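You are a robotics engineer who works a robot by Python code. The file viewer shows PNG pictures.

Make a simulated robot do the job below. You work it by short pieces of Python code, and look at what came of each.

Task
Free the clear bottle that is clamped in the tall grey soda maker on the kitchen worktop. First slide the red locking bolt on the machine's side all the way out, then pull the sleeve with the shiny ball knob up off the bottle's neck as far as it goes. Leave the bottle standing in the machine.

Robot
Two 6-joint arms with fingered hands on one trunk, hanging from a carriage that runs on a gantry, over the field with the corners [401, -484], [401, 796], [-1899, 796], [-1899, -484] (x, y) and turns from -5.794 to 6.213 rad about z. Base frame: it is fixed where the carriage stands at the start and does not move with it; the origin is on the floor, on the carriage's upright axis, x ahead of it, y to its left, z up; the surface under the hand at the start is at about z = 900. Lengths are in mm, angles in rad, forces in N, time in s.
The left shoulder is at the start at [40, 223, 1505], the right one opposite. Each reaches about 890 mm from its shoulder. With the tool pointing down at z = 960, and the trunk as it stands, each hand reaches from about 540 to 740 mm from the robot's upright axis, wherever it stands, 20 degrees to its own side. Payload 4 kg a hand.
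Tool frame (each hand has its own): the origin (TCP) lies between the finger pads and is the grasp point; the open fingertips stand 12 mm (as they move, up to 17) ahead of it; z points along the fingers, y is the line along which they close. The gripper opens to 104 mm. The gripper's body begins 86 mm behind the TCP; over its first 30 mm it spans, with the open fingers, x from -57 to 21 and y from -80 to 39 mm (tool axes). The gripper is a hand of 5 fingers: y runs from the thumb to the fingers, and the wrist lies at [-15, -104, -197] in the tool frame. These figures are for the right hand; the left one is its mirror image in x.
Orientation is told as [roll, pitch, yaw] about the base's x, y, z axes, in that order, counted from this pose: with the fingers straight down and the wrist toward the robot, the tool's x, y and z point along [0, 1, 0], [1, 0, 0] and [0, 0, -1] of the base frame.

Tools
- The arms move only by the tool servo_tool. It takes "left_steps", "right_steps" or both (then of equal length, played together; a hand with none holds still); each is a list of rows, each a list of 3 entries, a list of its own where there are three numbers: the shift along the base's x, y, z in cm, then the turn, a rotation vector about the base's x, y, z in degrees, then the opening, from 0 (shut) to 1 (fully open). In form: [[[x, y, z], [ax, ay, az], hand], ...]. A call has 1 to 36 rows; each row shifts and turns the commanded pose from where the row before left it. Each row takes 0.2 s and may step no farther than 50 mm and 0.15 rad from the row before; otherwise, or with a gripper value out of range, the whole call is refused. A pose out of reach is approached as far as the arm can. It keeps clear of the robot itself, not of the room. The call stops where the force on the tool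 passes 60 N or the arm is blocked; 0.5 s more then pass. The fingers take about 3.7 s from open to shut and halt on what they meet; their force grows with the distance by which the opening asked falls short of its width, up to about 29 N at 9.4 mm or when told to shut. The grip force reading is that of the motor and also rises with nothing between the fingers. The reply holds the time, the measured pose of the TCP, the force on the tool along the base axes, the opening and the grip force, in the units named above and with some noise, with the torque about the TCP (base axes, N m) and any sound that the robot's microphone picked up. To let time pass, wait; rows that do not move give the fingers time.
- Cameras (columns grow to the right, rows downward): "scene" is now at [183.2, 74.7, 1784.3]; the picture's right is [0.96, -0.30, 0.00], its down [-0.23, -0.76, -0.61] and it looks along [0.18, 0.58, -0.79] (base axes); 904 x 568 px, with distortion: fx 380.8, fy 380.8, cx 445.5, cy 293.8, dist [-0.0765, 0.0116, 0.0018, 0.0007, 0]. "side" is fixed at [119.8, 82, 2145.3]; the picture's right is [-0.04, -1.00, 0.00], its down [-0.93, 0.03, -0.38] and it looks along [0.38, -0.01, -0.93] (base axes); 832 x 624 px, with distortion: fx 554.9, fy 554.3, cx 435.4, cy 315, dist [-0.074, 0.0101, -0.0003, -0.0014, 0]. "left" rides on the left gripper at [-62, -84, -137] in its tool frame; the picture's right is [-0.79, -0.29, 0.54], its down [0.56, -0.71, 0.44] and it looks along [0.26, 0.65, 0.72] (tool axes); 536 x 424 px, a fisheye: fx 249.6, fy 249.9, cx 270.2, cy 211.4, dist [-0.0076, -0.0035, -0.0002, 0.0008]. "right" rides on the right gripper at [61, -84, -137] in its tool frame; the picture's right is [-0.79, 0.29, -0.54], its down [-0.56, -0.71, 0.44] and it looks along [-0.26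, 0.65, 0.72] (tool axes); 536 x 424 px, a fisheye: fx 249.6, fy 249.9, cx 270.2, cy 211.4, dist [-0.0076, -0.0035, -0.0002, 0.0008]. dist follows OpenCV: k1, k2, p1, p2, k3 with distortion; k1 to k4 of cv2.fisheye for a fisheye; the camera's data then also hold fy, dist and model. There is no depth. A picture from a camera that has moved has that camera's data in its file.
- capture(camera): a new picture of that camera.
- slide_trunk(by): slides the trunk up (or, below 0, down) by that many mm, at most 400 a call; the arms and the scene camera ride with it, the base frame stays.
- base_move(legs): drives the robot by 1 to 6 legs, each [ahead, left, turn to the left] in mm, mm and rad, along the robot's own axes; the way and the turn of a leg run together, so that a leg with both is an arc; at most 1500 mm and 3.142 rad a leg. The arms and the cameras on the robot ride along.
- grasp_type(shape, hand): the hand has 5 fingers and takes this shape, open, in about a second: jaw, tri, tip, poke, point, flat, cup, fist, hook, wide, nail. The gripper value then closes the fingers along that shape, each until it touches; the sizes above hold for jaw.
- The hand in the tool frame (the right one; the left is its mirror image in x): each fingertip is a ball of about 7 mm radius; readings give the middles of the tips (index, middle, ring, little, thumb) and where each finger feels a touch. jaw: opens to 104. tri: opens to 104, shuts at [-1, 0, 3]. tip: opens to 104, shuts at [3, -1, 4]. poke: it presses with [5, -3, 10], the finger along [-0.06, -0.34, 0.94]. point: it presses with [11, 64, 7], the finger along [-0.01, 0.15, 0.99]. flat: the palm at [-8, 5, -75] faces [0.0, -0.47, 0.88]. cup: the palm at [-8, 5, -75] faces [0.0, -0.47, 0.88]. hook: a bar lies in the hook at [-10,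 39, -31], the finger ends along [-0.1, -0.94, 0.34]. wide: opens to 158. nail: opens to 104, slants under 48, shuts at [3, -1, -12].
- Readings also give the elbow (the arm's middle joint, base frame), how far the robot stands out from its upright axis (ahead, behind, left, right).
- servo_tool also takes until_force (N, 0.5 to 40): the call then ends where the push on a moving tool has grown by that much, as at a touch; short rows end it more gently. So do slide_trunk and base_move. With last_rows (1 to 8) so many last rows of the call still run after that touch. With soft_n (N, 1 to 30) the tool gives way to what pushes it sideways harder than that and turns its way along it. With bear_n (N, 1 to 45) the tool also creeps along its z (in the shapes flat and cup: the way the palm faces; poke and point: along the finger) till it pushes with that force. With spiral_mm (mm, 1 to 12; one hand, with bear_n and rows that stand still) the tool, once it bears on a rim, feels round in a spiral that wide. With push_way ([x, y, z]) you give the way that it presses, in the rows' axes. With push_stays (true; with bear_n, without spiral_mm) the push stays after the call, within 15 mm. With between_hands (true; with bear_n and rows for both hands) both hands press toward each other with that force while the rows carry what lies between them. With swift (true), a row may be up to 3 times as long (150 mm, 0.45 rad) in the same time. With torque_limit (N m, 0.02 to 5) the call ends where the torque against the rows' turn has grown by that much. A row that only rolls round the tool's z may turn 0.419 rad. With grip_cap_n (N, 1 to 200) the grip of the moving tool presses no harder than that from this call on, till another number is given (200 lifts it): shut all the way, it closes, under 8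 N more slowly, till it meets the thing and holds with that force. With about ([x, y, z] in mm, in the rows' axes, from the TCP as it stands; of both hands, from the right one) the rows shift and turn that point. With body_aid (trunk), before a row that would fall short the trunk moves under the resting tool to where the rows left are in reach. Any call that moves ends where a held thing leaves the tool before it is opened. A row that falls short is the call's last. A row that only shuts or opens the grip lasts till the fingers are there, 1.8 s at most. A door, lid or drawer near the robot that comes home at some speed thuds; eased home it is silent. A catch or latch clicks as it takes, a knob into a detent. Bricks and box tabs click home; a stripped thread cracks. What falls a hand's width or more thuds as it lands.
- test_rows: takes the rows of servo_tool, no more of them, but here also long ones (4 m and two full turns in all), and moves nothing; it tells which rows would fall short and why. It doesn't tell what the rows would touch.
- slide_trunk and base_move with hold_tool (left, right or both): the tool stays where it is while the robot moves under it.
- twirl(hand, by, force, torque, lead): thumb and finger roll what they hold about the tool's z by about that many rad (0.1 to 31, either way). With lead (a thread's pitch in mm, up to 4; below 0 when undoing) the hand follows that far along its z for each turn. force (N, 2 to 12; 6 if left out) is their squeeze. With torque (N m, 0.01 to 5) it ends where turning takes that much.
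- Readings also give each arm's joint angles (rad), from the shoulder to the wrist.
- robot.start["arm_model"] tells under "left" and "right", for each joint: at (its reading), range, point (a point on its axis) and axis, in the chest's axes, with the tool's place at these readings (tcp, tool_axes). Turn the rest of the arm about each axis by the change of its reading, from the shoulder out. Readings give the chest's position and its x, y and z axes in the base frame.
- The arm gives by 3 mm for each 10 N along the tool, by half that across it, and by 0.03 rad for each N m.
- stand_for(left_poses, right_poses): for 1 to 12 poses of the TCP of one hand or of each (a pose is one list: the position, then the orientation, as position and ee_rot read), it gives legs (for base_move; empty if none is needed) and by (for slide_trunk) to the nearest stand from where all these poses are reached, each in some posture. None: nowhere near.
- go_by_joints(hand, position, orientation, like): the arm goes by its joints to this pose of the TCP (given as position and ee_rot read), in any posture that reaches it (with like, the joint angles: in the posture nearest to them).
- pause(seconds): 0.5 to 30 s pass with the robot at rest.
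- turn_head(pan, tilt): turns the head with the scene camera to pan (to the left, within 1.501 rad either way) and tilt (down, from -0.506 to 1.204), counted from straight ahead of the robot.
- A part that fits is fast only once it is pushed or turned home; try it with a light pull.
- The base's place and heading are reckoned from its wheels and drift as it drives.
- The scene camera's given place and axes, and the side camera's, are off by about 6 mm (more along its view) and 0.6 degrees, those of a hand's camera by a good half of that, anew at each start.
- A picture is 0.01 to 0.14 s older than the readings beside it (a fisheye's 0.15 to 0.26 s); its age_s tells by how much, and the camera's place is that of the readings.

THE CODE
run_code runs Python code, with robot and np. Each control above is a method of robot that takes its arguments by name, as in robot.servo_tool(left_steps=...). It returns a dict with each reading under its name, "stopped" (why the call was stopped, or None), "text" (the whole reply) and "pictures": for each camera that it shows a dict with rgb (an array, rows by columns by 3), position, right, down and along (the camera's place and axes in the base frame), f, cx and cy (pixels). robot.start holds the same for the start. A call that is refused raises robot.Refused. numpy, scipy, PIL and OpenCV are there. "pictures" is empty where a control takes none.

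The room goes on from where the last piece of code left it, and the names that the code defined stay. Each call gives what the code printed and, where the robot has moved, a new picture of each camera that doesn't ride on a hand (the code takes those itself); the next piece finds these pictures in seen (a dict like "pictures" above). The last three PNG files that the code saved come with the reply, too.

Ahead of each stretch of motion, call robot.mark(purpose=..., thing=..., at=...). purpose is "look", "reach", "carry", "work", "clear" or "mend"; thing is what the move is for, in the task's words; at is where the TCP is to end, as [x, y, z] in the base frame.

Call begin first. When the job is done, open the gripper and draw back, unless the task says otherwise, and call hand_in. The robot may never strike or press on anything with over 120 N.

Request:
begin()

```text
The code runs in /workdir/runs/start0.
time_s: 0.0
left_position: [290.1, 345.3, 981.7]
left_ee_rot: [0.001, 0.0, -0.001]
left_force: [0.4, -0.5, -0.1]
left_moment: [-0.02, 0.0, -0.01]
left_opening: 103.6
left_grasp_force: 0.1
left_shape: jaw
left_fingertips: [[-11.4, 58.0, 3.7], [10.1, 59.2, 5.1], [31.0, 58.8, -0.7], [54.3, 55.1, -18.0], [0.2, -59.6, 2.7]]
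left_joint angles: [-0.646, 0.38, 0.0, 2.135, 0.14, -0.829, 0.272]
left_elbow: [-126.8, 351.4, 1230.8]
right_position: [592.4, -424.9, 1426.5]
right_ee_rot: [0.0, -0.001, -0.001]
right_force: [0.0, 1.0, -0.1]
right_moment: [0.02, 0.01, 0.02]
right_opening: 103.6
right_grasp_force: 0.1
right_shape: jaw
right_fingertips: [[11.3, 58.0, 3.1], [-9.3, 59.1, 4.1], [-30.4, 58.9, 0.5], [-54.5, 54.6, -17.8], [0.4, -59.1, 1.7]]
right_joint angles: [0.997, 0.461, 0.0, 1.66, 0.478, -2.0, 0.044]
right_elbow: [313.1, -377.6, 1362.9]
trunk travel left (down, up): [-758.0, 42.0]
robot x, y, heading: [-3.1, -1.9, -0.0]
stands out: [668.0, 198.0, 418.0, 487.0]
chest position: [-0.8, 0.5, 1505.1]
chest axes: [[1.0, 0.0, 0.0], [0.0, 1.0, 0.0], [0.0, 0.0, 1.0]]
head pan, tilt: [1.271, 0.915]
at 0 s; pictures: scene, side
```

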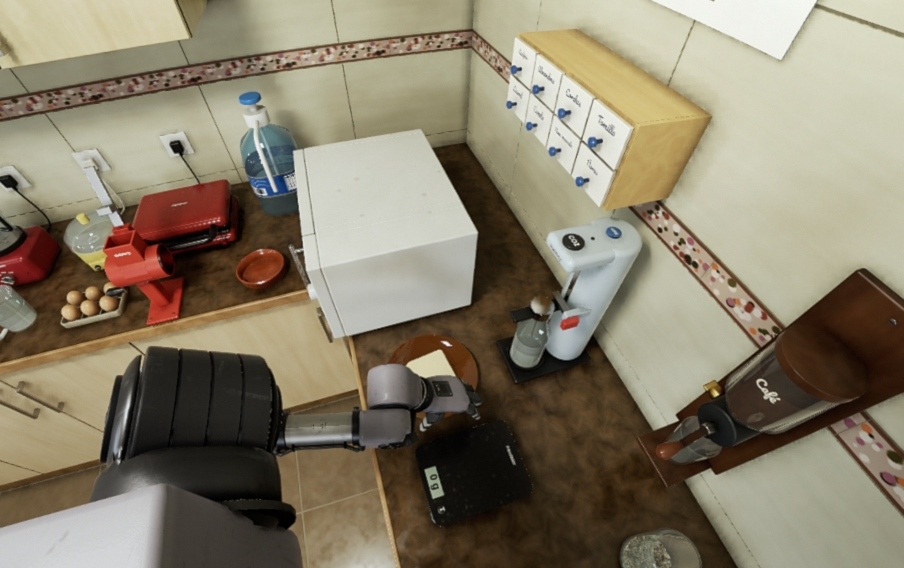

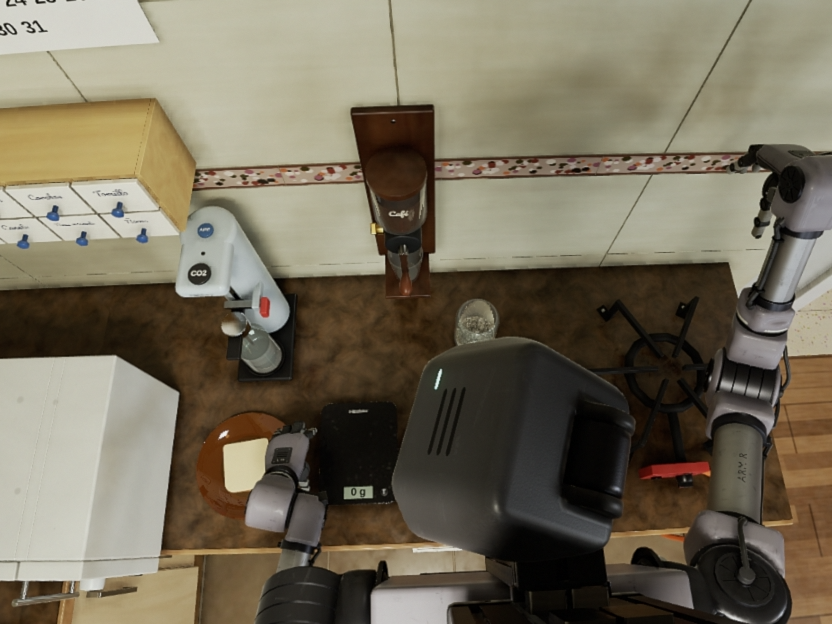

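```python
from PIL import Image
import cv2
print(robot.start.keys())
P=robot.start['pictures']
for k,v in P.items():
    print(k,{a:b for a,b in v.items() if a!='rgb'})
def crop(p,box,name,s=6):
    im=Image.fromarray(p['rgb']).crop(box)
    im=im.resize((im.width*s,im.height*s),Image.LANCZOS); im.save(name)
crop(P['scene'],(480,200,660,400),'a.png',5)
crop(P['side'],(160,190,320,400),'b.png',5)
r=robot.capture(camera='left')
print(r.keys())
L0=r['pictures']['left']
print({a:b for a,b in L0.items() if a!='rgb'})
crop(L0,(0,0,536,424),'c.png',2)
print(robot.start['arm_model'])
```

```text
dict_keys(['stopped', 'text', 'time_s', 'left_position', 'left_ee_rot', 'left_force', 'left_moment', 'left_opening', 'left_grasp_force', 'left_shape', 'left_fingertips', 'left_joint angles', 'left_elbow', 'right_position', 'right_ee_rot', 'right_force', 'right_moment', 'right_opening', 'right_grasp_force', 'right_shape', 'right_fingertips', 'right_joint angles', 'right_elbow', 'trunk travel left (down, up)', 'robot x, y, heading', 'stands out', 'chest position', 'chest axes', 'head pan, tilt', 'pictures', 'arm_model'])
scene {'position': array([ 183.2,   74.7, 1784.3]), 'right': array([ 0.9553, -0.2957,  0.    ]), 'down': array([-0.2344, -0.7571, -0.6098]), 'along': array([ 0.1803,  0.5825, -0.7926]), 'f': 380.8, 'cx': 445.5, 'cy': 293.8, 'fy': 380.8, 'dist': array([-0.0765,  0.0116,  0.0018,  0.0007,  0.    ]), 'model': 'radial', 'age_s': 0.094}
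right {'position': array([ 507.3, -361.7, 1563.9]), 'right': array([ 0.2882, -0.7892,  0.5424]), 'down': array([-0.707 , -0.5573, -0.4353]), 'along': array([ 0.6458, -0.2581, -0.7186]), 'f': 249.6, 'cx': 270.2, 'cy': 211.4, 'fy': 249.9, 'dist': array([-0.0076, -0.0035, -0.0002,  0.0008]), 'model': 'fisheye', 'age_s': 0.193}
left {'position': array([ 206.5,  282.5, 1119.1]), 'right': array([-0.2884, -0.7893, -0.542 ]), 'down': array([-0.7067,  0.5574, -0.4358]), 'along': array([ 0.6461,  0.2573, -0.7186]), 'f': 249.6, 'cx': 270.2, 'cy': 211.4, 'fy': 249.9, 'dist': array([-0.0076, -0.0035, -0.0002,  0.0008]), 'model': 'fisheye', 'age_s': 0.183}
side {'position': array([ 119.8,   82. , 2145.3]), 'right': array([-0.0361, -0.9993,  0.    ]), 'down': array([-0.9257,  0.0335, -0.3768]), 'along': array([ 0.3765, -0.0136, -0.9263]), 'f': 554.9, 'cx': 435.4, 'cy': 315.0, 'fy': 554.3, 'dist': array([-0.074 ,  0.0101, -0.0003, -0.0014,  0.    ]), 'model': 'radial', 'age_s': 0.089}
dict_keys(['stopped', 'text', 'taken', 'pictures'])
{'position': array([ 206.5,  282.5, 1119.1]), 'right': array([-0.2884, -0.7893, -0.542 ]), 'down': array([-0.7067,  0.5574, -0.4358]), 'along': array([ 0.6461,  0.2573, -0.7186]), 'f': 249.6, 'cx': 270.2, 'cy': 211.4, 'fy': 249.9, 'dist': array([-0.0076, -0.0035, -0.0002,  0.0008]), 'model': 'fisheye', 'age_s': 0.183}
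{'left': {'at': [-0.6449, 0.38066, 0.0, 2.13401, 0.1398, -0.82886, 0.27245], 'range': [[-1.15192, 2.96706], [-0.40143, 2.56563], [0.0, 0.0], [0.03491, 2.51327], [-2.86234, 2.86234], [-2.00713, 2.00713], [-3.00197, 3.00197]], 'point': [[40.0, 152.4, 0.0], [40.0, 223.0, 0.0], [-17.6, 261.4, -76.6], [-127.9, 350.9, -273.5], [-33.0, 340.8, -313.3], [184.9, 359.4, -326.7], [218.0, 359.4, -370.6]], 'axis': [[0.0, -1.0, 0.0], [0.7991, 0.0, -0.6012], [0.0, 0.0, 0.0], [-0.2234, -0.9284, -0.2969], [-0.9737, 0.1984, 0.1122], [-0.2149, -0.9631, -0.162], [-0.6019, 0.0, 0.7986]], 'slides': [False, False, False, False, False, False, False], 'tcp': [289.4, 344.4, -524.0], 'tool_axes': [[0.0, 1.0, 0.0], [1.0, 0.0, 0.0001], [0.0001, 0.0, -1.0]]}, 'right': {'at': [0.99606, 0.46129, 0.0, 1.66033, 0.47805, -2.00067, 0.04398], 'range': [[-1.15192, 2.96706], [-0.40143, 2.56563], [0.0, 0.0], [0.03491, 2.51327], [-2.86234, 2.86234], [-2.00713, 2.00713], [-3.00197, 3.00197]], 'point': [[40.0, -152.3, 0.0], [40.0, -223.0, 0.0], [117.6, -268.9, -50.2], [315.1, -376.2, -142.1], [386.1, -385.7, -67.6], [487.9, -439.8, 118.8], [521.0, -439.8, 74.9]], 'axis': [[0.0, -1.0, 0.0], [-0.5436, 0.0, -0.8394], [0.0, 0.0, 0.0], [-0.3736, -0.8955, 0.242], [0.4742, 0.0398, 0.8795], [0.035, -0.999, 0.0263], [0.6021, 0.0, -0.7984]], 'slides': [False, False, False, False, False, False, False], 'tcp': [592.4, -424.8, -78.4], 'tool_axes': [[0.0002, 1.0, 0.0002], [1.0, -0.0002, 0.0003], [0.0003, 0.0002, -1.0]]}}
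at 0 s; pictures: a.png, b.png, c.png
```

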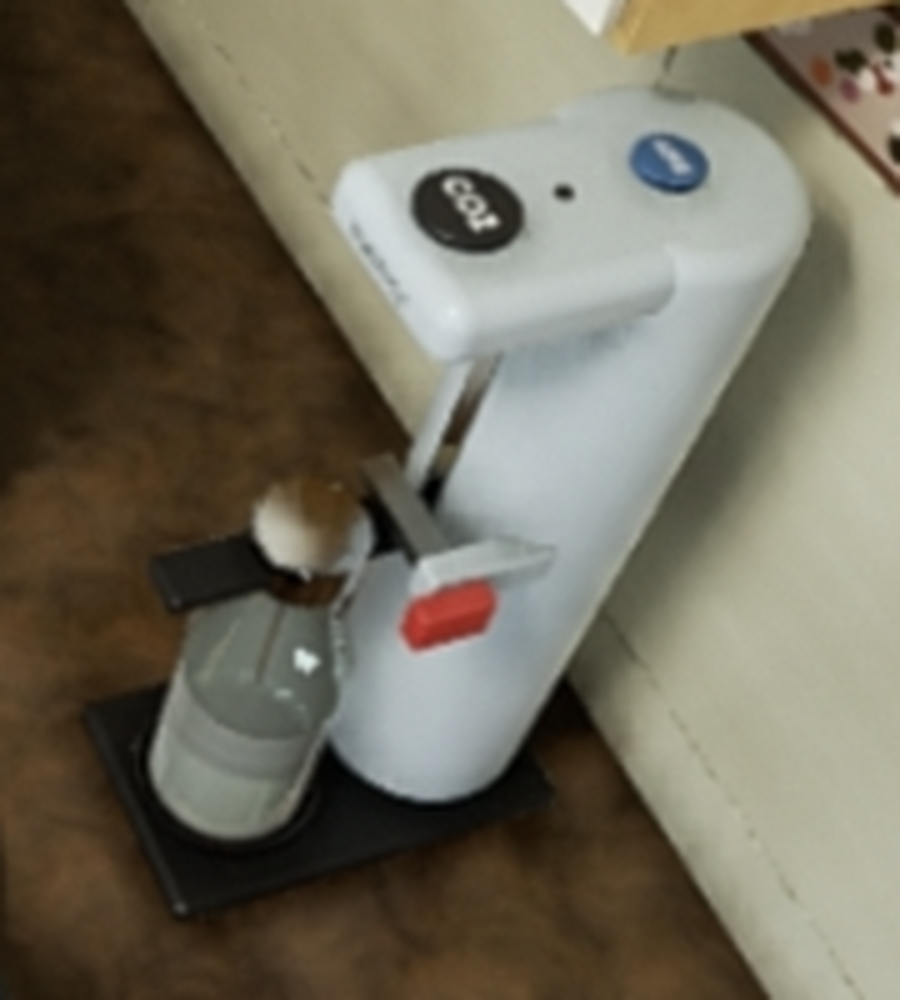

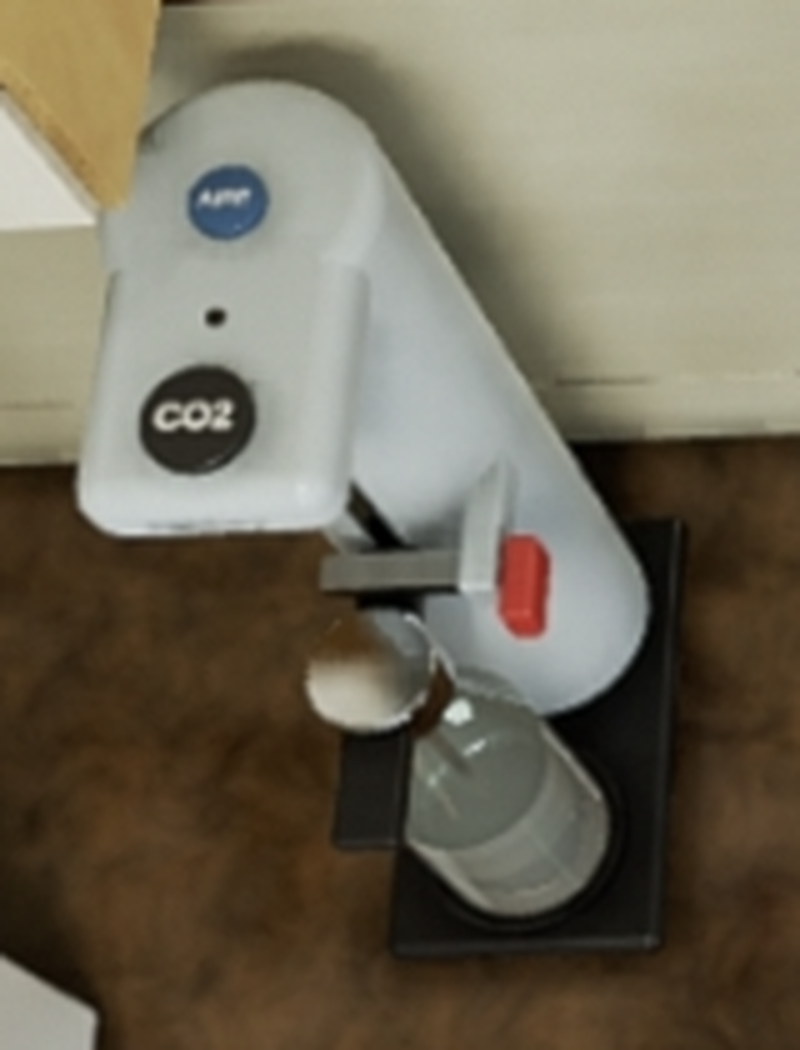

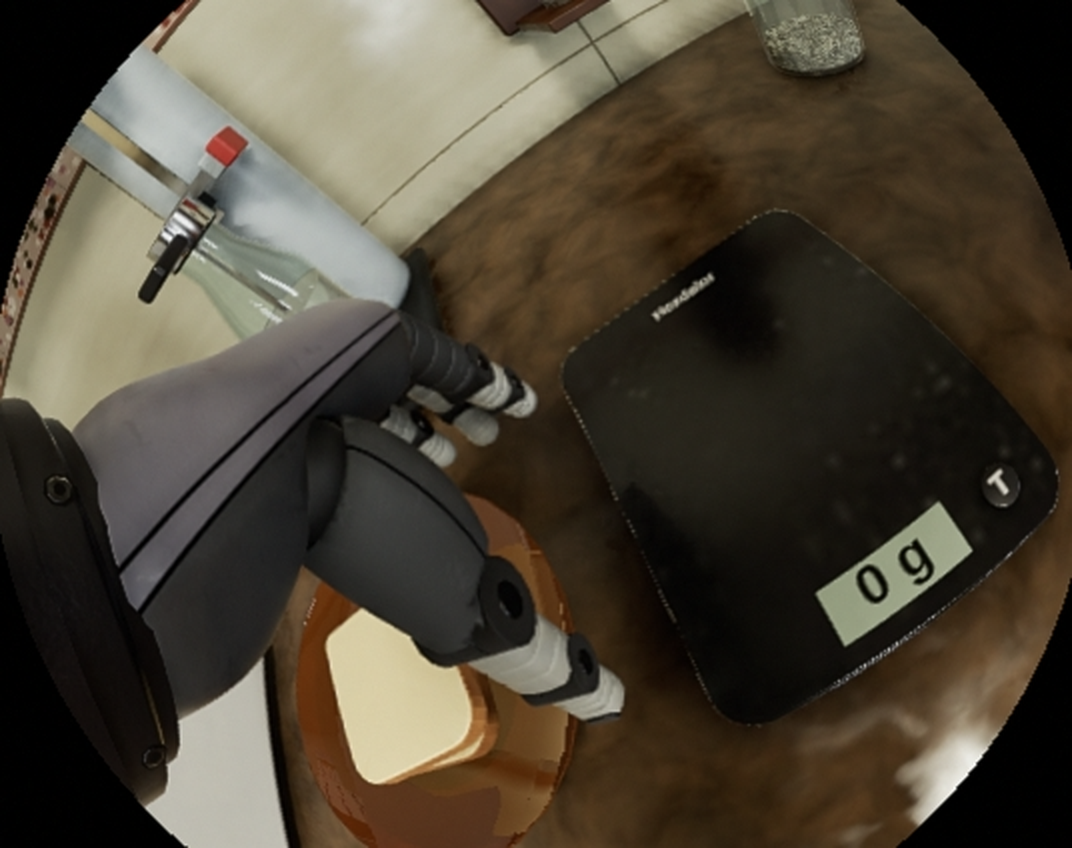

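```python
def avg(cam,n=8):
    ps=[robot.capture(camera=cam)['pictures'][cam] for i in range(n)]
    p=dict(ps[-1]); p['rgb']=np.mean([q['rgb'].astype(float) for q in ps],0).round().astype(np.uint8)
    return p
L0=avg('left');S0=avg('scene');D0=avg('side')
def crop(p,box,name,s=6,gamma=1.0,grid=0):
    a=(255*(p['rgb']/255.)**gamma).astype(np.uint8)
    im=Image.fromarray(a).crop(box)
    im=im.resize((im.width*s,im.height*s),Image.BICUBIC)
    if grid:
        from PIL import ImageDraw
        d=ImageDraw.Draw(im)
        for x in range(-(-box[0]//grid)*grid,box[2],grid):
            X=(x-box[0]+.5)*s; d.line([(X,0),(X,8)],fill=(0,255,0)); d.text((X+2,8),str(x),fill=(0,255,0))
        for y in range(-(-box[1]//grid)*grid,box[3],grid):
            Y=(y-box[1]+.5)*s; d.line([(0,Y),(8,Y)],fill=(0,255,0)); d.text((10,Y-4),str(y),fill=(0,255,0))
    im.save(name)
crop(L0,(30,40,170,180),'c.png',7,0.8,10)
crop(S0,(500,280,600,390),'a.png',9,0.7,10)
crop(D0,(210,285,300,385),'b.png',10,0.7,10)
```

```text
at 0 s; pictures: c.png, a.png, b.png
```

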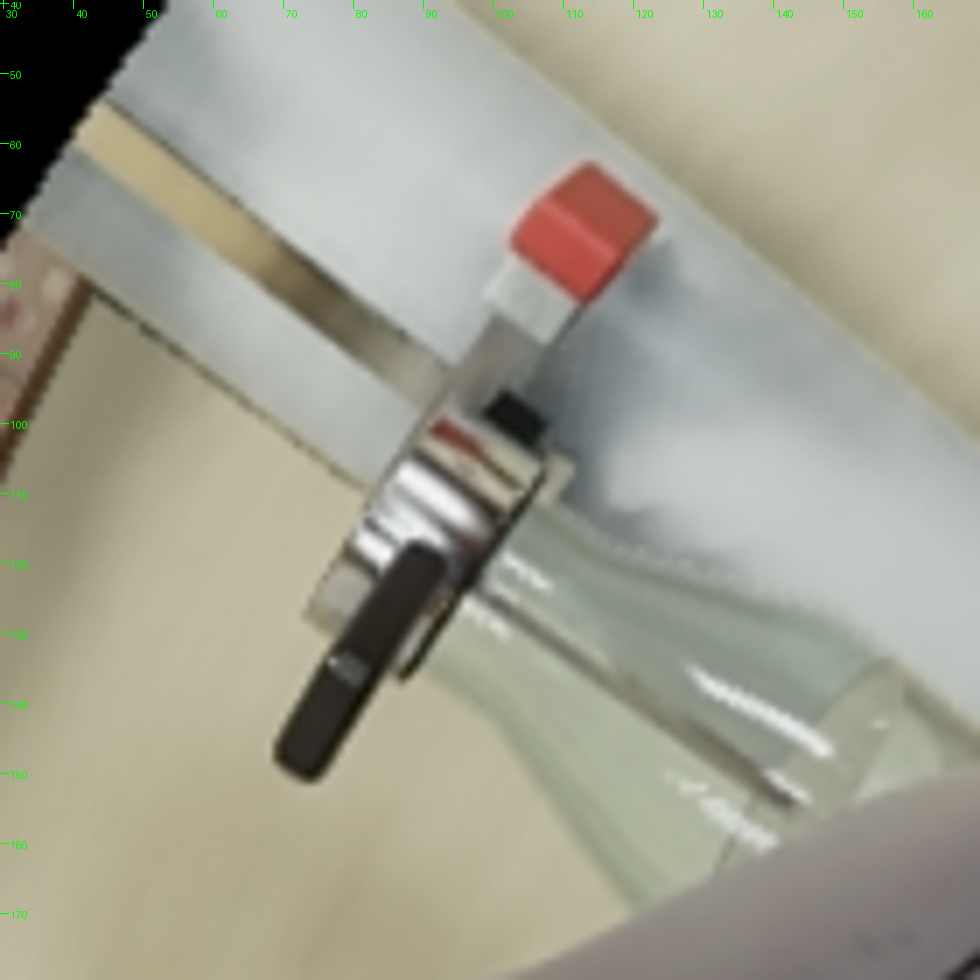

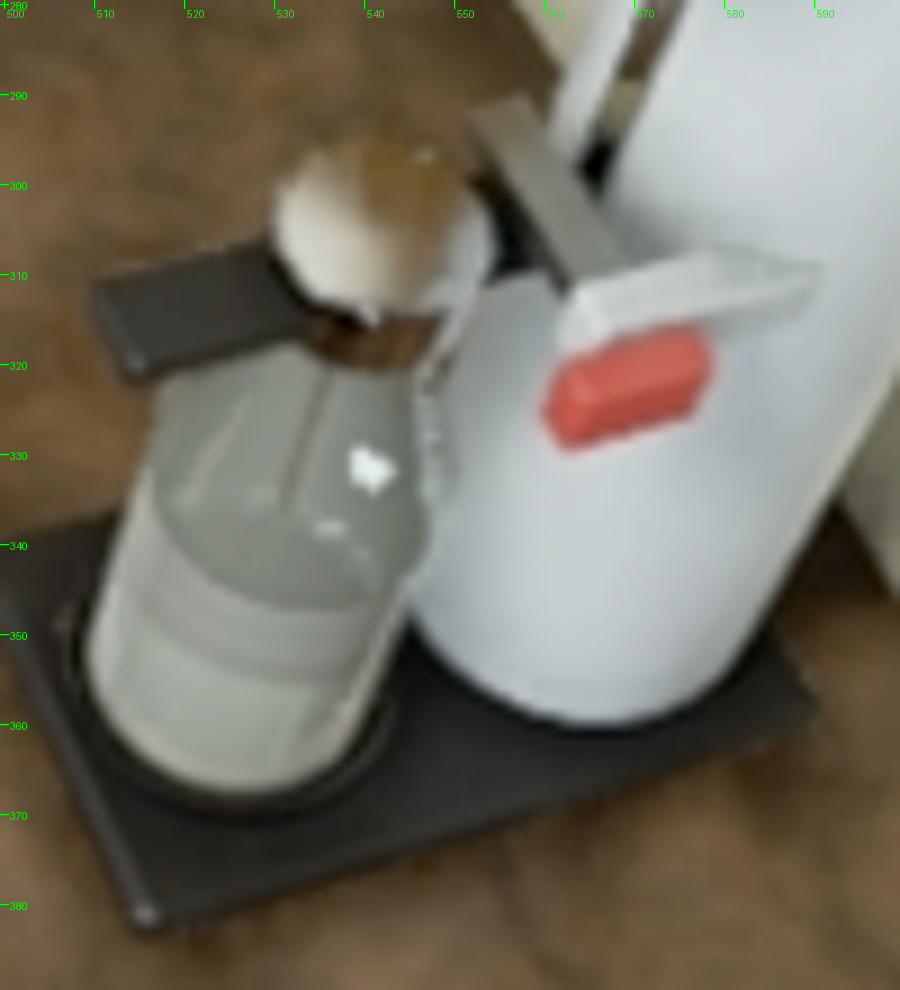

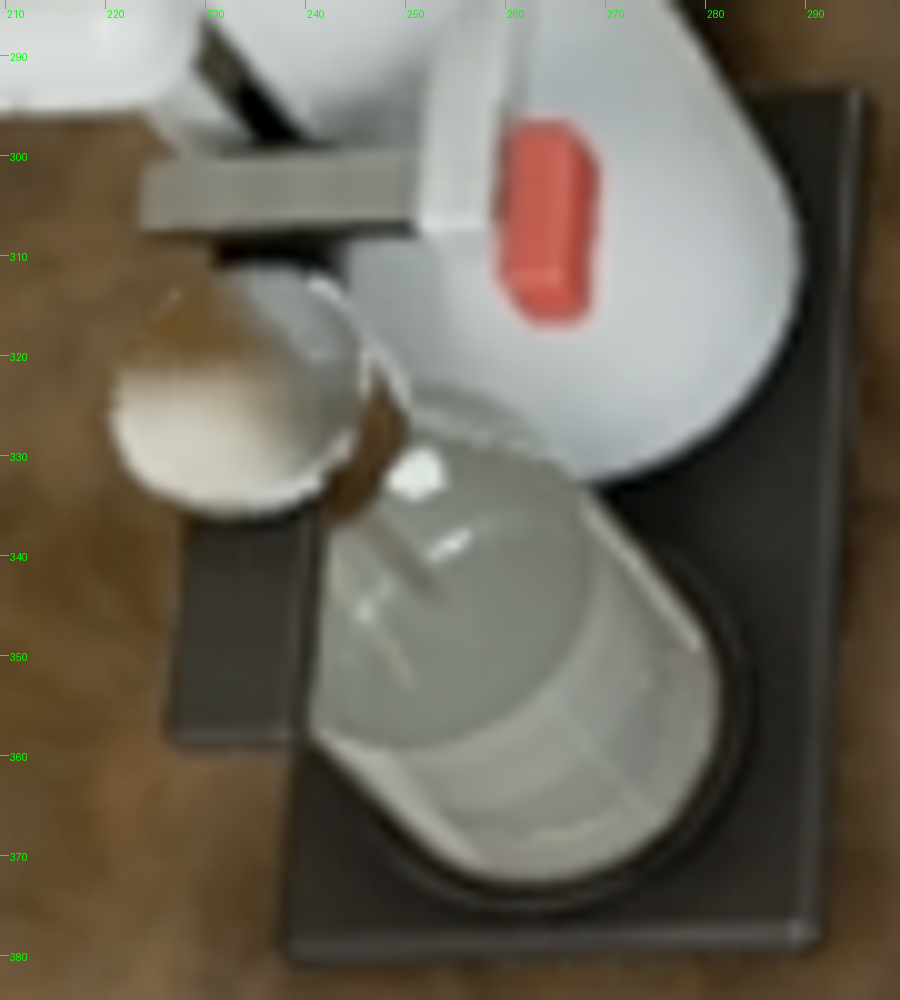

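```python
def K(p): return np.array([[p['f'],0,p['cx']],[0,p.get('fy',p['f']),p['cy']],[0,0,1.]])
def Rm(p): return np.array([p['right'],p['down'],p['along']])
def ray(p,uv):
    pt=np.array([[uv]],float)
    if p.get('model')=='fisheye': n=cv2.fisheye.undistortPoints(pt,K(p),np.array(p['dist'],float))[0,0]
    else: n=cv2.undistortPoints(pt,K(p),np.array(p['dist'],float))[0,0]
    d=Rm(p).T@np.array([n[0],n[1],1.]); return np.array(p['position'],float),d/np.linalg.norm(d)
def proj(p,X):
    X=np.atleast_2d(np.array(X,float)); c=(X-p['position'])@Rm(p).T
    if p.get('model')=='fisheye':
        r=np.hypot(c[:,0],c[:,1]); th=np.arctan2(r,c[:,2]); k=p['dist']
        td=th*(1+k[0]*th**2+k[1]*th**4+k[2]*th**6+k[3]*th**8)
        return np.c_[p['cx']+p['f']*td*c[:,0]/r,p['cy']+p['fy']*td*c[:,1]/r]
    return cv2.projectPoints(c,np.zeros(3),np.zeros(3),K(p),np.array(p['dist'],float))[0][:,0]
def tri(obs):
    A=np.zeros((3,3));b=np.zeros(3)
    for p,uv in obs:
        o,d=ray(p,uv);M=np.eye(3)-np.outer(d,d);A+=M;b+=M@o
    X=np.linalg.solve(A,b)
    return X.round(1),[(proj(p,X)[0]-uv).round(1) for p,uv in obs]
def onz(p,uv,z):
    o,d=ray(p,uv);return (o+d*(z-o[2])/d[2]).round(1)
print('red c',tri([(L0,(113,72.5)),(S0,(569.3,322.5)),(D0,(264,306.5))]))
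print('sleeve top c',tri([(L0,(83,111)),(S0,(542,304.5)),(D0,(233.3,323.5))]))
print('tab front right top',tri([(L0,(77.5,133.5)),(S0,(514.5,320.5)),(D0,(239,358))]))
print('tab front left top',tri([(L0,(69,147)),(S0,(509.5,311.5)),(D0,(226.3,358))]))
print('bar end front top',tri([(S0,(551.5,292)),(D0,(223.5,307.3))]))
print('bracket front left top',tri([(L0,(98.5,82)),(S0,(563.5,311.5)),(D0,(251.5,307))]))
print('base front right top',tri([(S0,(515.6,380.7)),(D0,(289.7,377.5))]))
print('base back right top',tri([(S0,(590,358)),(D0,(295,294))]))
print('co2',tri([(S0,(573.1,241.4)),(D0,(199.1,273.1))]))
print('app',tri([(S0,(613.3,232)),(D0,(205.1,230))]))
for uv in [(238.5,379),(289.7,377.5),(295,294)]: print(onz(D0,uv,915))
for uv in [(515.6,380.7),(590,358),(497,342)]: print(onz(S0,uv,915))
```

```text
red c (array([ 556.4,  407.4, 1134.8]), [array([ 0.6, -0.1]), array([ 1.9, -1. ]), array([-0.2,  2.2])])
sleeve top c (array([ 522.1,  464.2, 1135.8]), [array([-0.5,  0.8]), array([ 2.1, -0.7]), array([0.3, 2. ])])
tab front right top (array([ 454.6,  451.3, 1123.3]), [array([-0.1,  0.4]), array([ 1.9, -0.6]), array([-0.,  2.])])
tab front left top (array([ 454.7,  475. , 1124. ]), [array([-0.9,  1.5]), array([ 2.5, -0.7]), array([0.5, 2.2])])
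bar end front top (array([ 564.9,  496.8, 1119.8]), [array([1.9, 0.1]), array([-1. ,  1.9])])
bracket front left top (array([ 552.7,  430. , 1143.4]), [array([ 0.3, -0. ]), array([ 2. , -0.6]), array([-0.5,  2.1])])
base front right top (array([475.6, 409.2, 901. ]), [array([ 2. , -0.2]), array([-0.6,  2.2])])
base back right top (array([705.4, 419.4, 868.1]), [array([1.8, 0.5]), array([-1.2,  1.4])])
co2 (array([ 550.4,  472.1, 1304.2]), [array([2. , 0.2]), array([-1.2,  1.8])])
app (array([ 636.8,  473.5, 1302.7]), [array([1.9, 0.3]), array([-1.3,  1.5])])
[476.7 523.3 915. ]
[476.6 404.3 915. ]
[687.6 404.3 915. ]
[466.  404.9 915. ]
[675.  404.4 915. ]
[463.  520.9 915. ]
at 0 s; pictures: none, as the robot has not moved
```

```python
R0=avg('right',4)
crop(R0,(0,0,536,424),'c.png',2,0.8,50)
crop(S0,(620,250,904,568),'a.png',3,0.7,20)
crop(D0,(320,90,520,360),'b.png',4,0.7,20)
```

```text
at 0 s; pictures: c.png, a.png, b.png
```

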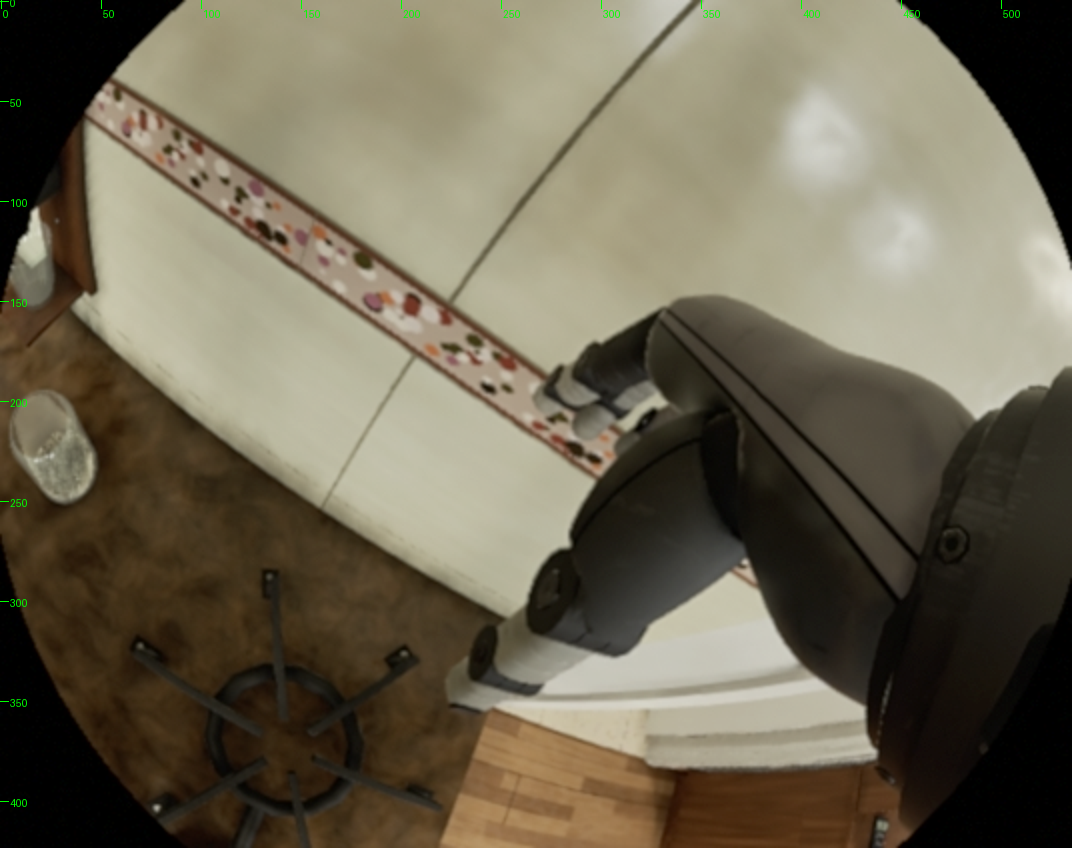

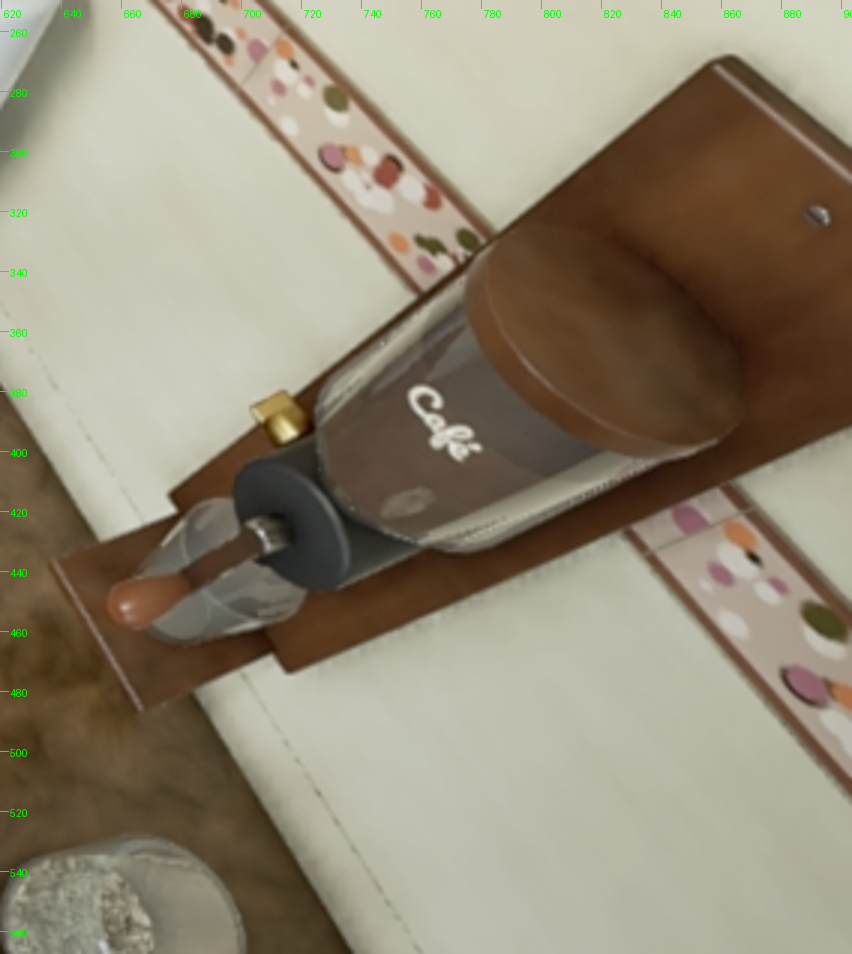

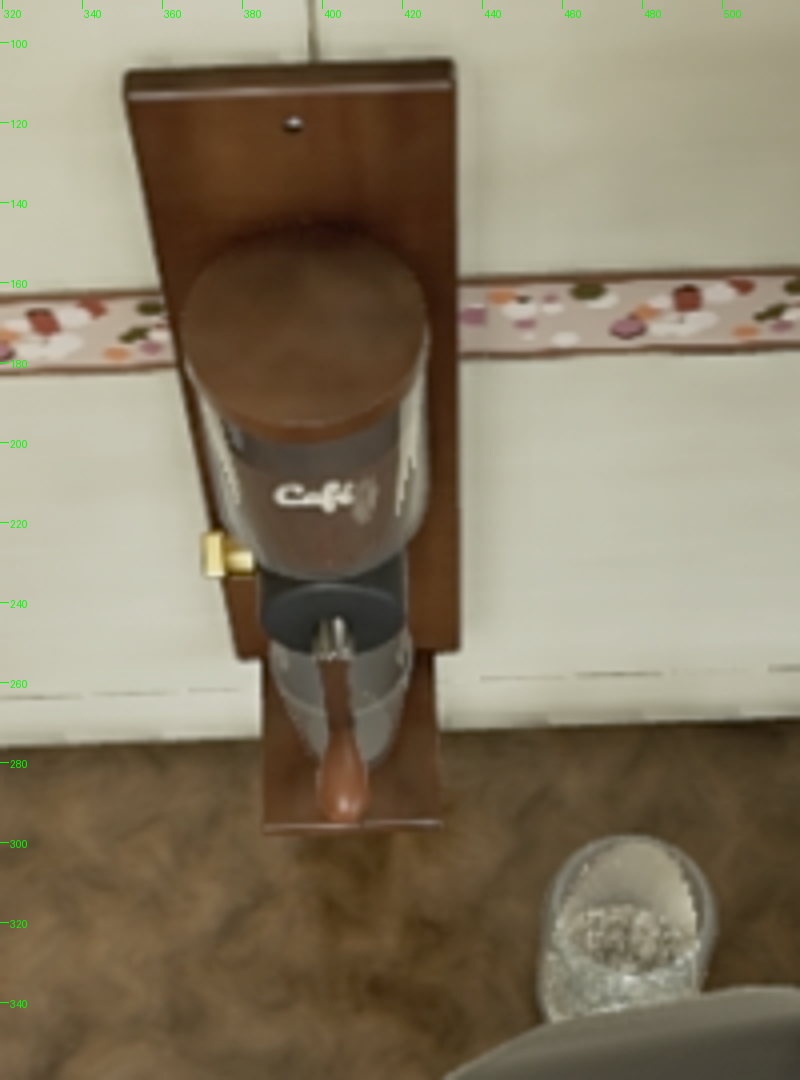

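```python
print('crank tip',tri([(S0,(662,451)),(D0,(405,290))]))
print('shelf FL',tri([(S0,(637.5,437.5)),(D0,(385.5,296))]))
print('shelf FR',tri([(S0,(666.5,485.5)),(D0,(429.5,295))]))
print('screw',tri([(S0,(892,321.5)),(D0,(392.7,120))]))
print('lid c',tri([(S0,(824,361)),(D0,(396,170))]))
print('cafe',tri([(S0,(767,391)),(D0,(398,213))]))
print('brass',tri([(S0,(709.5,384))  ,(D0,(372.5,227.5))]))
print('oven top back right',tri([(S0,(477,233))  ,(D0,(117,356))]))
print('oven bottom back right',tri([(S0,(471,305))  ,(D0,(179,392))]))
print('oven top front right',tri([(S0,(320,268))  ,(D0,(84,560))]), onz(S0,(320,268),1150),onz(S0,(306,272),1150))
print('spice front right bottom',tri([(S0,(605,210))  ,(D0,(185,231))]))
print('spice front right top',tri([(S0,(637,126))  ,(D0,(139,175))]))
print('glass',tri([(S0,(668,560)),(D0,(477,318)),(R0,(21,213))]))
print('wall',onz(D0,(330,276),900),onz(D0,(700,264),900),'edge',onz(D0,(330,548),900))
from scipy.spatial.transform import Rotation as Rot
from scipy.optimize import least_squares
AM=robot.start['arm_model']
R00=np.array([[0,1,0],[1,0,0],[0,0,-1.]]).T
def eul2R(e): return Rot.from_euler('xyz',e).as_matrix()@R00
def R2eul(R): return Rot.from_matrix(R@R00.T).as_euler('xyz')
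def fk(h,q,chest=(0,0,1505.),yaw=0):
    m=AM[h];R=np.eye(3);t=np.zeros(3);pts=[]
    for i in range(7):
        p=np.array(m['point'][i]);a=np.array(m['axis'][i])
        pts.append(R@p+t)
        if np.linalg.norm(a)>0:
            Ri=Rot.from_rotvec(a/np.linalg.norm(a)*(q[i]-m['at'][i])).as_matrix()
            t=t+R@(p-Ri@p);R=R@Ri
    C=Rot.from_rotvec([0,0,yaw]).as_matrix()
    return C@(R@np.array(m['tcp'])+t)+chest, C@R@np.array(m['tool_axes']).T, np.array(pts)@C.T+chest
def ik(h,p,R,q0,chest=(0,0,1505.),yaw=0):
    idx=[0,1,3,4,5,6];rg=np.array(AM[h]['range'])[idx]
    def f(x):
        q=np.zeros(7);q[idx]=x;a,B,_=fk(h,q,chest,yaw)
        return np.r_[a-p,300*Rot.from_matrix(B@R.T).as_rotvec()]
    s=least_squares(f,np.clip(np.array(q0)[idx],rg[:,0]+1e-4,rg[:,1]-1e-4),bounds=(rg[:,0],rg[:,1]))
    q=np.zeros(7);q[idx]=s.x
    return q,np.linalg.norm(s.fun)
def Rzy(z,y):
    z=np.array(z,float);z/=np.linalg.norm(z);y=np.array(y,float);y-=z*(y@z);y/=np.linalg.norm(y)
    return np.c_[np.cross(y,z),y,z]
np.set_printoptions(precision=2,suppress=True,linewidth=160)
qR0=robot.start['right_joint angles'];qL0=robot.start['left_joint angles']
for tilt in (0,20,35):
  Rb=Rzy([0,np.cos(np.radians(tilt)),-np.sin(np.radians(tilt))],[1,0,0])
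  for ch in [(0,0,1505),(0,150,1505),(0,250,1505),(-60,250,1505),(0,350,1505)]:
    out=[]
    for y in (407,340,280):
        q,e=ik('right',np.array([556,y,1135]),Rb,[0.3,0.3,0,1.3,0,0,0],ch)
        out.append((q,round(e,1)))
    print(tilt,ch,out[0],out[2],fk('right',q,ch)[2][3])
```

```text
crank tip (array([ 606. ,  129.4, 1092.3]), [array([0.7, 0.7]), array([-0.7,  0.2])])
shelf FL (array([653.4, 181.7, 958.8]), [array([0.9, 0.8]), array([-0.9,  0.4])])
shelf FR (array([645.5,  78.2, 975.6]), [array([0.5, 0.7]), array([-0.7,  0.1])])
screw (array([ 741.3,  129.5, 1449.1]), [array([1.7, 1.2]), array([-1.2,  0.2])])
lid c (array([ 689.2,  127.7, 1388.3]), [array([0.8, 0.7]), array([-0.6,  0.1])])
cafe (array([ 639.7,  127.9, 1334.7]), [array([0.5, 0.5]), array([-0.5,  0.1])])
brass (array([ 708.2,  190.6, 1176. ]), [array([1.5, 1.2]), array([-1.4,  0.5])])
oven top back right (array([ 445. ,  662.2, 1183.1]), [array([ 2. , -0.4]), array([-0.7,  2.5])])
oven bottom back right (array([451.7, 673.2, 886.9]), [array([ 1.8, -0.5]), array([-0.4,  2.4])])
oven top front right (array([  92.3,  650. , 1197.4]), [array([ 1.9, -1.2]), array([0.8, 2.8])]) [  80.5  693.9 1150. ] [  49.1  691.4 1150. ]
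spice front right bottom (array([ 604. ,  482.6, 1355.9]), [array([1.8, 0.2]), array([-1.1,  1.4])])
spice front right top (array([ 602.7,  484.3, 1512. ]), [array([2.4, 0.2]), array([-1.6,  1.8])])
glass (array([ 564.1,  -23.8, 1015.7]), [array([ 5. , -3.1]), array([-0.7,  1.9]), array([-0.3,  3. ])])
wall [740.8 323.2 900. ] [ 742.7 -620.7  900. ] edge [106.2 303.3 900. ]
0 (0, 0, 1505) (array([ 0.88, -0.4 ,  0.  ,  0.03,  2.11, -0.8 , -1.  ]), np.float64(144.5)) (array([ 0.88, -0.4 ,  0.  ,  0.03,  2.14, -0.77, -1.  ]), np.float64(28.4)) [ 304.16  -88.56 1327.55]
0 (0, 150, 1505) (array([ 0.88, -0.4 ,  0.  ,  0.03,  2.14, -0.76, -1.01]), np.float64(24.0)) (array([ 0.22, -0.37,  0.  ,  1.37,  1.18, -0.85,  0.05]), np.float64(0.0)) [ 140.89   51.71 1199.04]
0 (0, 250, 1505) (array([ 0.26, -0.4 ,  0.  ,  1.3 ,  1.19, -0.83, -0.01]), np.float64(5.4)) (array([ 0.19, -0.15,  0.  ,  1.49,  1.33, -0.92,  0.14]), np.float64(0.0)) [ 134.28   79.74 1176.86]
0 (-60, 250, 1505) (array([ 0.48, -0.34,  0.  ,  1.  ,  1.34, -0.75, -0.1 ]), np.float64(0.0)) (array([ 0.4 , -0.12,  0.  ,  1.21,  1.43, -0.88,  0.05]), np.float64(0.0)) [ 139.93   68.03 1201.55]
0 (0, 350, 1505) (array([ 0.2 , -0.22,  0.  ,  1.47,  1.28, -0.91,  0.12]), np.float64(0.0)) (array([ 0.19,  0.1 ,  0.  ,  1.5 ,  1.58, -0.94,  0.15]), np.float64(0.0)) [ 133.81   93.4  1174.22]
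20 (0, 0, 1505) (array([ 0.93, -0.4 ,  0.  ,  0.03,  1.97, -0.67, -1.04]), np.float64(165.8)) (array([ 0.96, -0.4 ,  0.  ,  0.03,  1.87, -0.6 , -0.92]), np.float64(74.0)) [ 317.02  -88.56 1348.38]
20 (0, 150, 1505) (array([ 0.97, -0.4 ,  0.  ,  0.03,  1.84, -0.59, -0.88]), np.float64(68.6)) (array([ 0.27, -0.4 ,  0.  ,  1.44,  0.78, -0.97,  0.16]), np.float64(30.5)) [ 153.41   61.44 1207.67]
20 (0, 250, 1505) (array([ 0.32, -0.4 ,  0.  ,  1.34,  0.84, -0.93,  0.11]), np.float64(46.4)) (array([ 0.19, -0.27,  0.  ,  1.66,  0.79, -1.06,  0.29]), np.float64(0.0)) [ 132.15  119.36 1185.12]
20 (-60, 250, 1505) (array([ 0.49, -0.4 ,  0.  ,  1.12,  0.8 , -0.82,  0.14]), np.float64(21.1)) (array([ 0.37, -0.22,  0.  ,  1.41,  0.86, -0.98,  0.26]), np.float64(0.0)) [ 131.09  102.14 1203.56]
20 (0, 350, 1505) (array([ 0.19, -0.34,  0.  ,  1.63,  0.73, -1.05,  0.26]), np.float64(0.0)) (array([ 0.18,  0.02,  0.  ,  1.71,  1.05, -1.06,  0.34]), np.float64(0.0)) [ 131.82  121.38 1172.01]
35 (0, 0, 1505) (array([ 0.95, -0.4 ,  0.  ,  0.03,  1.89, -0.58, -1.09]), np.float64(195.5)) (array([ 1.  , -0.4 ,  0.  ,  0.03,  1.65, -0.52, -0.84]), np.float64(114.3)) [ 323.52  -88.56 1360.49]
35 (0, 150, 1505) (array([ 1.02, -0.4 ,  0.  ,  0.03,  1.57, -0.51, -0.76]), np.float64(106.9)) (array([ 0.34, -0.4 ,  0.  ,  1.43,  0.56, -1.07,  0.18]), np.float64(62.1)) [ 173.57   61.44 1216.16]
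35 (0, 250, 1505) (array([ 0.38, -0.4 ,  0.  ,  1.33,  0.61, -1.03,  0.14]), np.float64(78.6)) (array([ 0.22, -0.39,  0.  ,  1.71,  0.43, -1.19,  0.27]), np.float64(0.0)) [ 138.07  157.72 1200.64]
35 (-60, 250, 1505) (array([ 0.57, -0.4 ,  0.  ,  1.07,  0.58, -0.9 ,  0.18]), np.float64(52.4)) (array([ 0.4 , -0.32,  0.  ,  1.47,  0.49, -1.09,  0.3 ]), np.float64(0.0)) [ 133.79  134.18 1214.82]
35 (0, 350, 1505) (array([ 0.24, -0.4 ,  0.  ,  1.65,  0.45, -1.16,  0.25]), np.float64(15.1)) (array([ 0.21, -0.09,  0.  ,  1.79,  0.69, -1.22,  0.36]), np.float64(0.0)) [ 140.47  157.57 1175.89]
at 0 s; pictures: none, as the robot has not moved
```

```python
def Rv(yaw,pitch=0):
    a,b=np.radians([yaw,pitch]); return Rzy([np.cos(a)*np.cos(b),np.sin(a)*np.cos(b),-np.sin(b)],[0,0,1])
def fk2(h,q,chest=(0,0,1505.)):
    m=AM[h];R=np.eye(3);t=np.zeros(3);pts=[];ax=[]
    for i in range(7):
        p=np.array(m['point'][i]);a=np.array(m['axis'][i])
        pts.append(R@p+t+chest);ax.append(R@a)
        if np.linalg.norm(a)>0:
            Ri=Rot.from_rotvec(a/np.linalg.norm(a)*(q[i]-m['at'][i])).as_matrix()
            t=t+R@(p-Ri@p);R=R@Ri
    w5=pts[4]+ax[4]*((pts[5]-pts[4])@ax[4])
    return dict(elbow=pts[3].round(),fore_end=w5.round(),wrist=pts[5].round())
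from scipy.spatial.transform import Slerp
def follow(q,p0,Ra,p1,Rb,n=12,ch=(0,0,1505.)):
    sl=Slerp([0,1],Rot.from_matrix([Ra,Rb]));me=0
    for s in np.linspace(0,1,n+1)[1:]:
        q,e=ik('left',np.array(p0)*(1-s)+np.array(p1)*s,sl(s).as_matrix(),q,ch);me=max(me,e)
    return q,round(me,1)
p0=np.array(robot.start['left_position'])
for yaw in (45,60,70,80,90):
    R=Rv(yaw);g=np.array([554,407,1135.])
    q,e=follow(qL0,p0,R00,g-70*R[:,2],R);print(yaw,'pre',q,e,fk2('left',q))
    q,e=follow(q,g-70*R[:,2],R,g,R,3);print('   grasp',q,e,fk2('left',q))
    q,e=follow(q,g,R,g-[0,60,0],R,3);print('   out',q,e,fk2('left',q),'cam',g-[0,60,0]+R@[-62,-84,-137])
for yaw,pit in ((0,10),(30,10),(45,10),(60,10)):
    R=Rv(yaw,pit);g=np.array([470,463,1120.])
    q,e=follow(qL0,p0,R00,g,R);print(yaw,'tab',q,e,fk2('left',q))
    q,e=follow(q,g,R,g+[0,0,130],R,3);print('   up',q,e,fk2('left',q))
```

```text
45 pre [ 0.01  0.11  0.    1.1  -2.43 -1.3   2.47] 0.0 {'elbow': array([  73.,  261., 1163.]), 'fore_end': array([ 336.,  280., 1000.]), 'wrist': array([ 354.,  229., 1031.])}
   grasp [ 0.17  0.19  0.    0.88 -2.4  -1.3   2.56] 0.0 {'elbow': array([ 128.,  288., 1177.]), 'fore_end': array([ 382.,  330., 1003.]), 'wrist': array([ 404.,  278., 1031.])}
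   out [ 0.17  0.08  0.    0.91 -2.47 -1.32  2.49] 0.0 {'elbow': array([ 127.,  252., 1172.]), 'fore_end': array([ 385.,  269., 1000.]), 'wrist': array([ 404.,  218., 1031.])} cam [ 500.97  206.29 1051.  ]
60 pre [ 0.18  0.01  0.    0.87 -2.37 -1.52  2.29] 0.0 {'elbow': array([ 132.,  226., 1172.]), 'fore_end': array([386., 228., 993.]), 'wrist': array([ 407.,  183., 1031.])}
   grasp [ 0.31  0.11  0.    0.68 -2.31 -1.5   2.39] 0.0 {'elbow': array([ 174.,  261., 1189.]), 'fore_end': array([416., 289., 996.]), 'wrist': array([ 442.,  244., 1031.])}
   out [ 0.32  0.01  0.    0.68 -2.37 -1.56  2.33] 0.0 {'elbow': array([ 175.,  226., 1187.]), 'fore_end': array([419., 229., 994.]), 'wrist': array([ 442.,  184., 1031.])} cam [ 539.19  197.35 1051.  ]
70 pre [ 0.35 -0.03  0.    0.61 -2.31 -1.71  2.23] 0.0 {'elbow': array([ 186.,  211., 1192.]), 'fore_end': array([422., 202., 991.]), 'wrist': array([ 448.,  161., 1031.])}
   grasp [ 0.46  0.07  0.    0.44 -2.24 -1.68  2.34] 0.0 {'elbow': array([ 218.,  247., 1210.]), 'fore_end': array([441., 267., 995.]), 'wrist': array([ 472.,  227., 1031.])}
   out [ 0.47 -0.02  0.    0.41 -2.29 -1.76  2.3 ] 0.0 {'elbow': array([ 223.,  215., 1212.]), 'fore_end': array([443., 207., 993.]), 'wrist': array([ 472.,  167., 1031.])} cam [ 565.4   197.06 1051.  ]
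80 pre [ 0.66 -0.07  0.    0.03 -2.15 -2.    2.35] 3.5 {'elbow': array([ 276.,  201., 1253.]), 'fore_end': array([451., 181., 998.]), 'wrist': array([ 490.,  146., 1034.])}
   grasp [ 0.68  0.04  0.    0.03 -2.13 -1.9   2.4 ] 6.8 {'elbow': array([ 279.,  236., 1256.]), 'fore_end': array([ 458.,  248., 1003.]), 'wrist': array([ 499.,  215., 1036.])}
   out [ 0.68 -0.05  0.    0.03 -2.15 -1.97  2.35] 9.6 {'elbow': array([ 279.,  205., 1256.]), 'fore_end': array([ 458.,  190., 1003.]), 'wrist': array([ 496.,  156., 1039.])} cam [ 591.27  201.32 1051.  ]
90 pre [ 0.67 -0.08  0.    0.12 -2.09 -2.01  2.2 ] 31.9 {'elbow': array([ 276.,  196., 1255.]), 'fore_end': array([ 473.,  172., 1016.]), 'wrist': array([ 510.,  141., 1056.])}
   grasp [ 0.71  0.02  0.    0.03 -2.04 -1.96  2.3 ] 28.9 {'elbow': array([ 287.,  230., 1263.]), 'fore_end': array([ 473.,  236., 1015.]), 'wrist': array([ 514.,  208., 1052.])}
   out [ 0.68 -0.06  0.    0.09 -2.08 -2.01  2.23] 30.5 {'elbow': array([ 280.,  201., 1257.]), 'fore_end': array([ 473.,  181., 1016.]), 'wrist': array([ 511.,  151., 1055.])} cam [ 616.  210. 1051.]
0 tab [-0.38  0.7   0.    1.46 -2.33 -0.85  3.  ] 68.6 {'elbow': array([ -29.,  446., 1250.]), 'fore_end': array([ 236.,  487., 1093.]), 'wrist': array([ 242.,  424., 1098.])}
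   up [-0.5   1.04  0.    1.65 -2.01 -0.92  3.  ] 51.4 {'elbow': array([ -17.,  520., 1338.]), 'fore_end': array([ 253.,  525., 1186.]), 'wrist': array([ 252.,  463., 1193.])}
30 tab [-0.22  0.45  0.    1.28 -2.24 -1.02  2.75] 0.0 {'elbow': array([   2.,  373., 1196.]), 'fore_end': array([ 259.,  425., 1030.]), 'wrist': array([ 278.,  370., 1051.])}
   up [-0.33  0.63  0.    1.71 -1.83 -0.91  2.35] 0.0 {'elbow': array([ -23.,  426., 1233.]), 'fore_end': array([ 274.,  418., 1142.]), 'wrist': array([ 278.,  370., 1181.])}
45 tab [-0.14  0.32  0.    1.24 -2.13 -1.13  2.47] 0.0 {'elbow': array([  24.,  330., 1177.]), 'fore_end': array([ 287.,  371., 1017.]), 'wrist': array([ 309.,  323., 1051.])}
   up [-0.22  0.43  0.    1.69 -1.81 -0.99  2.06] 0.0 {'elbow': array([   1.,  365., 1193.]), 'fore_end': array([ 306.,  362., 1132.]), 'wrist': array([ 309.,  323., 1181.])}
60 tab [-0.02  0.21  0.    1.14 -2.06 -1.3   2.27] 0.0 {'elbow': array([  62.,  294., 1168.]), 'fore_end': array([ 327.,  325., 1009.]), 'wrist': array([ 351.,  287., 1051.])}
   up [-0.09  0.27  0.    1.61 -1.85 -1.14  1.87] 0.0 {'elbow': array([  41.,  314., 1172.]), 'fore_end': array([ 349.,  319., 1128.]), 'wrist': array([ 351.,  287., 1181.])}
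at 0 s; pictures: none, as the robot has not moved
```

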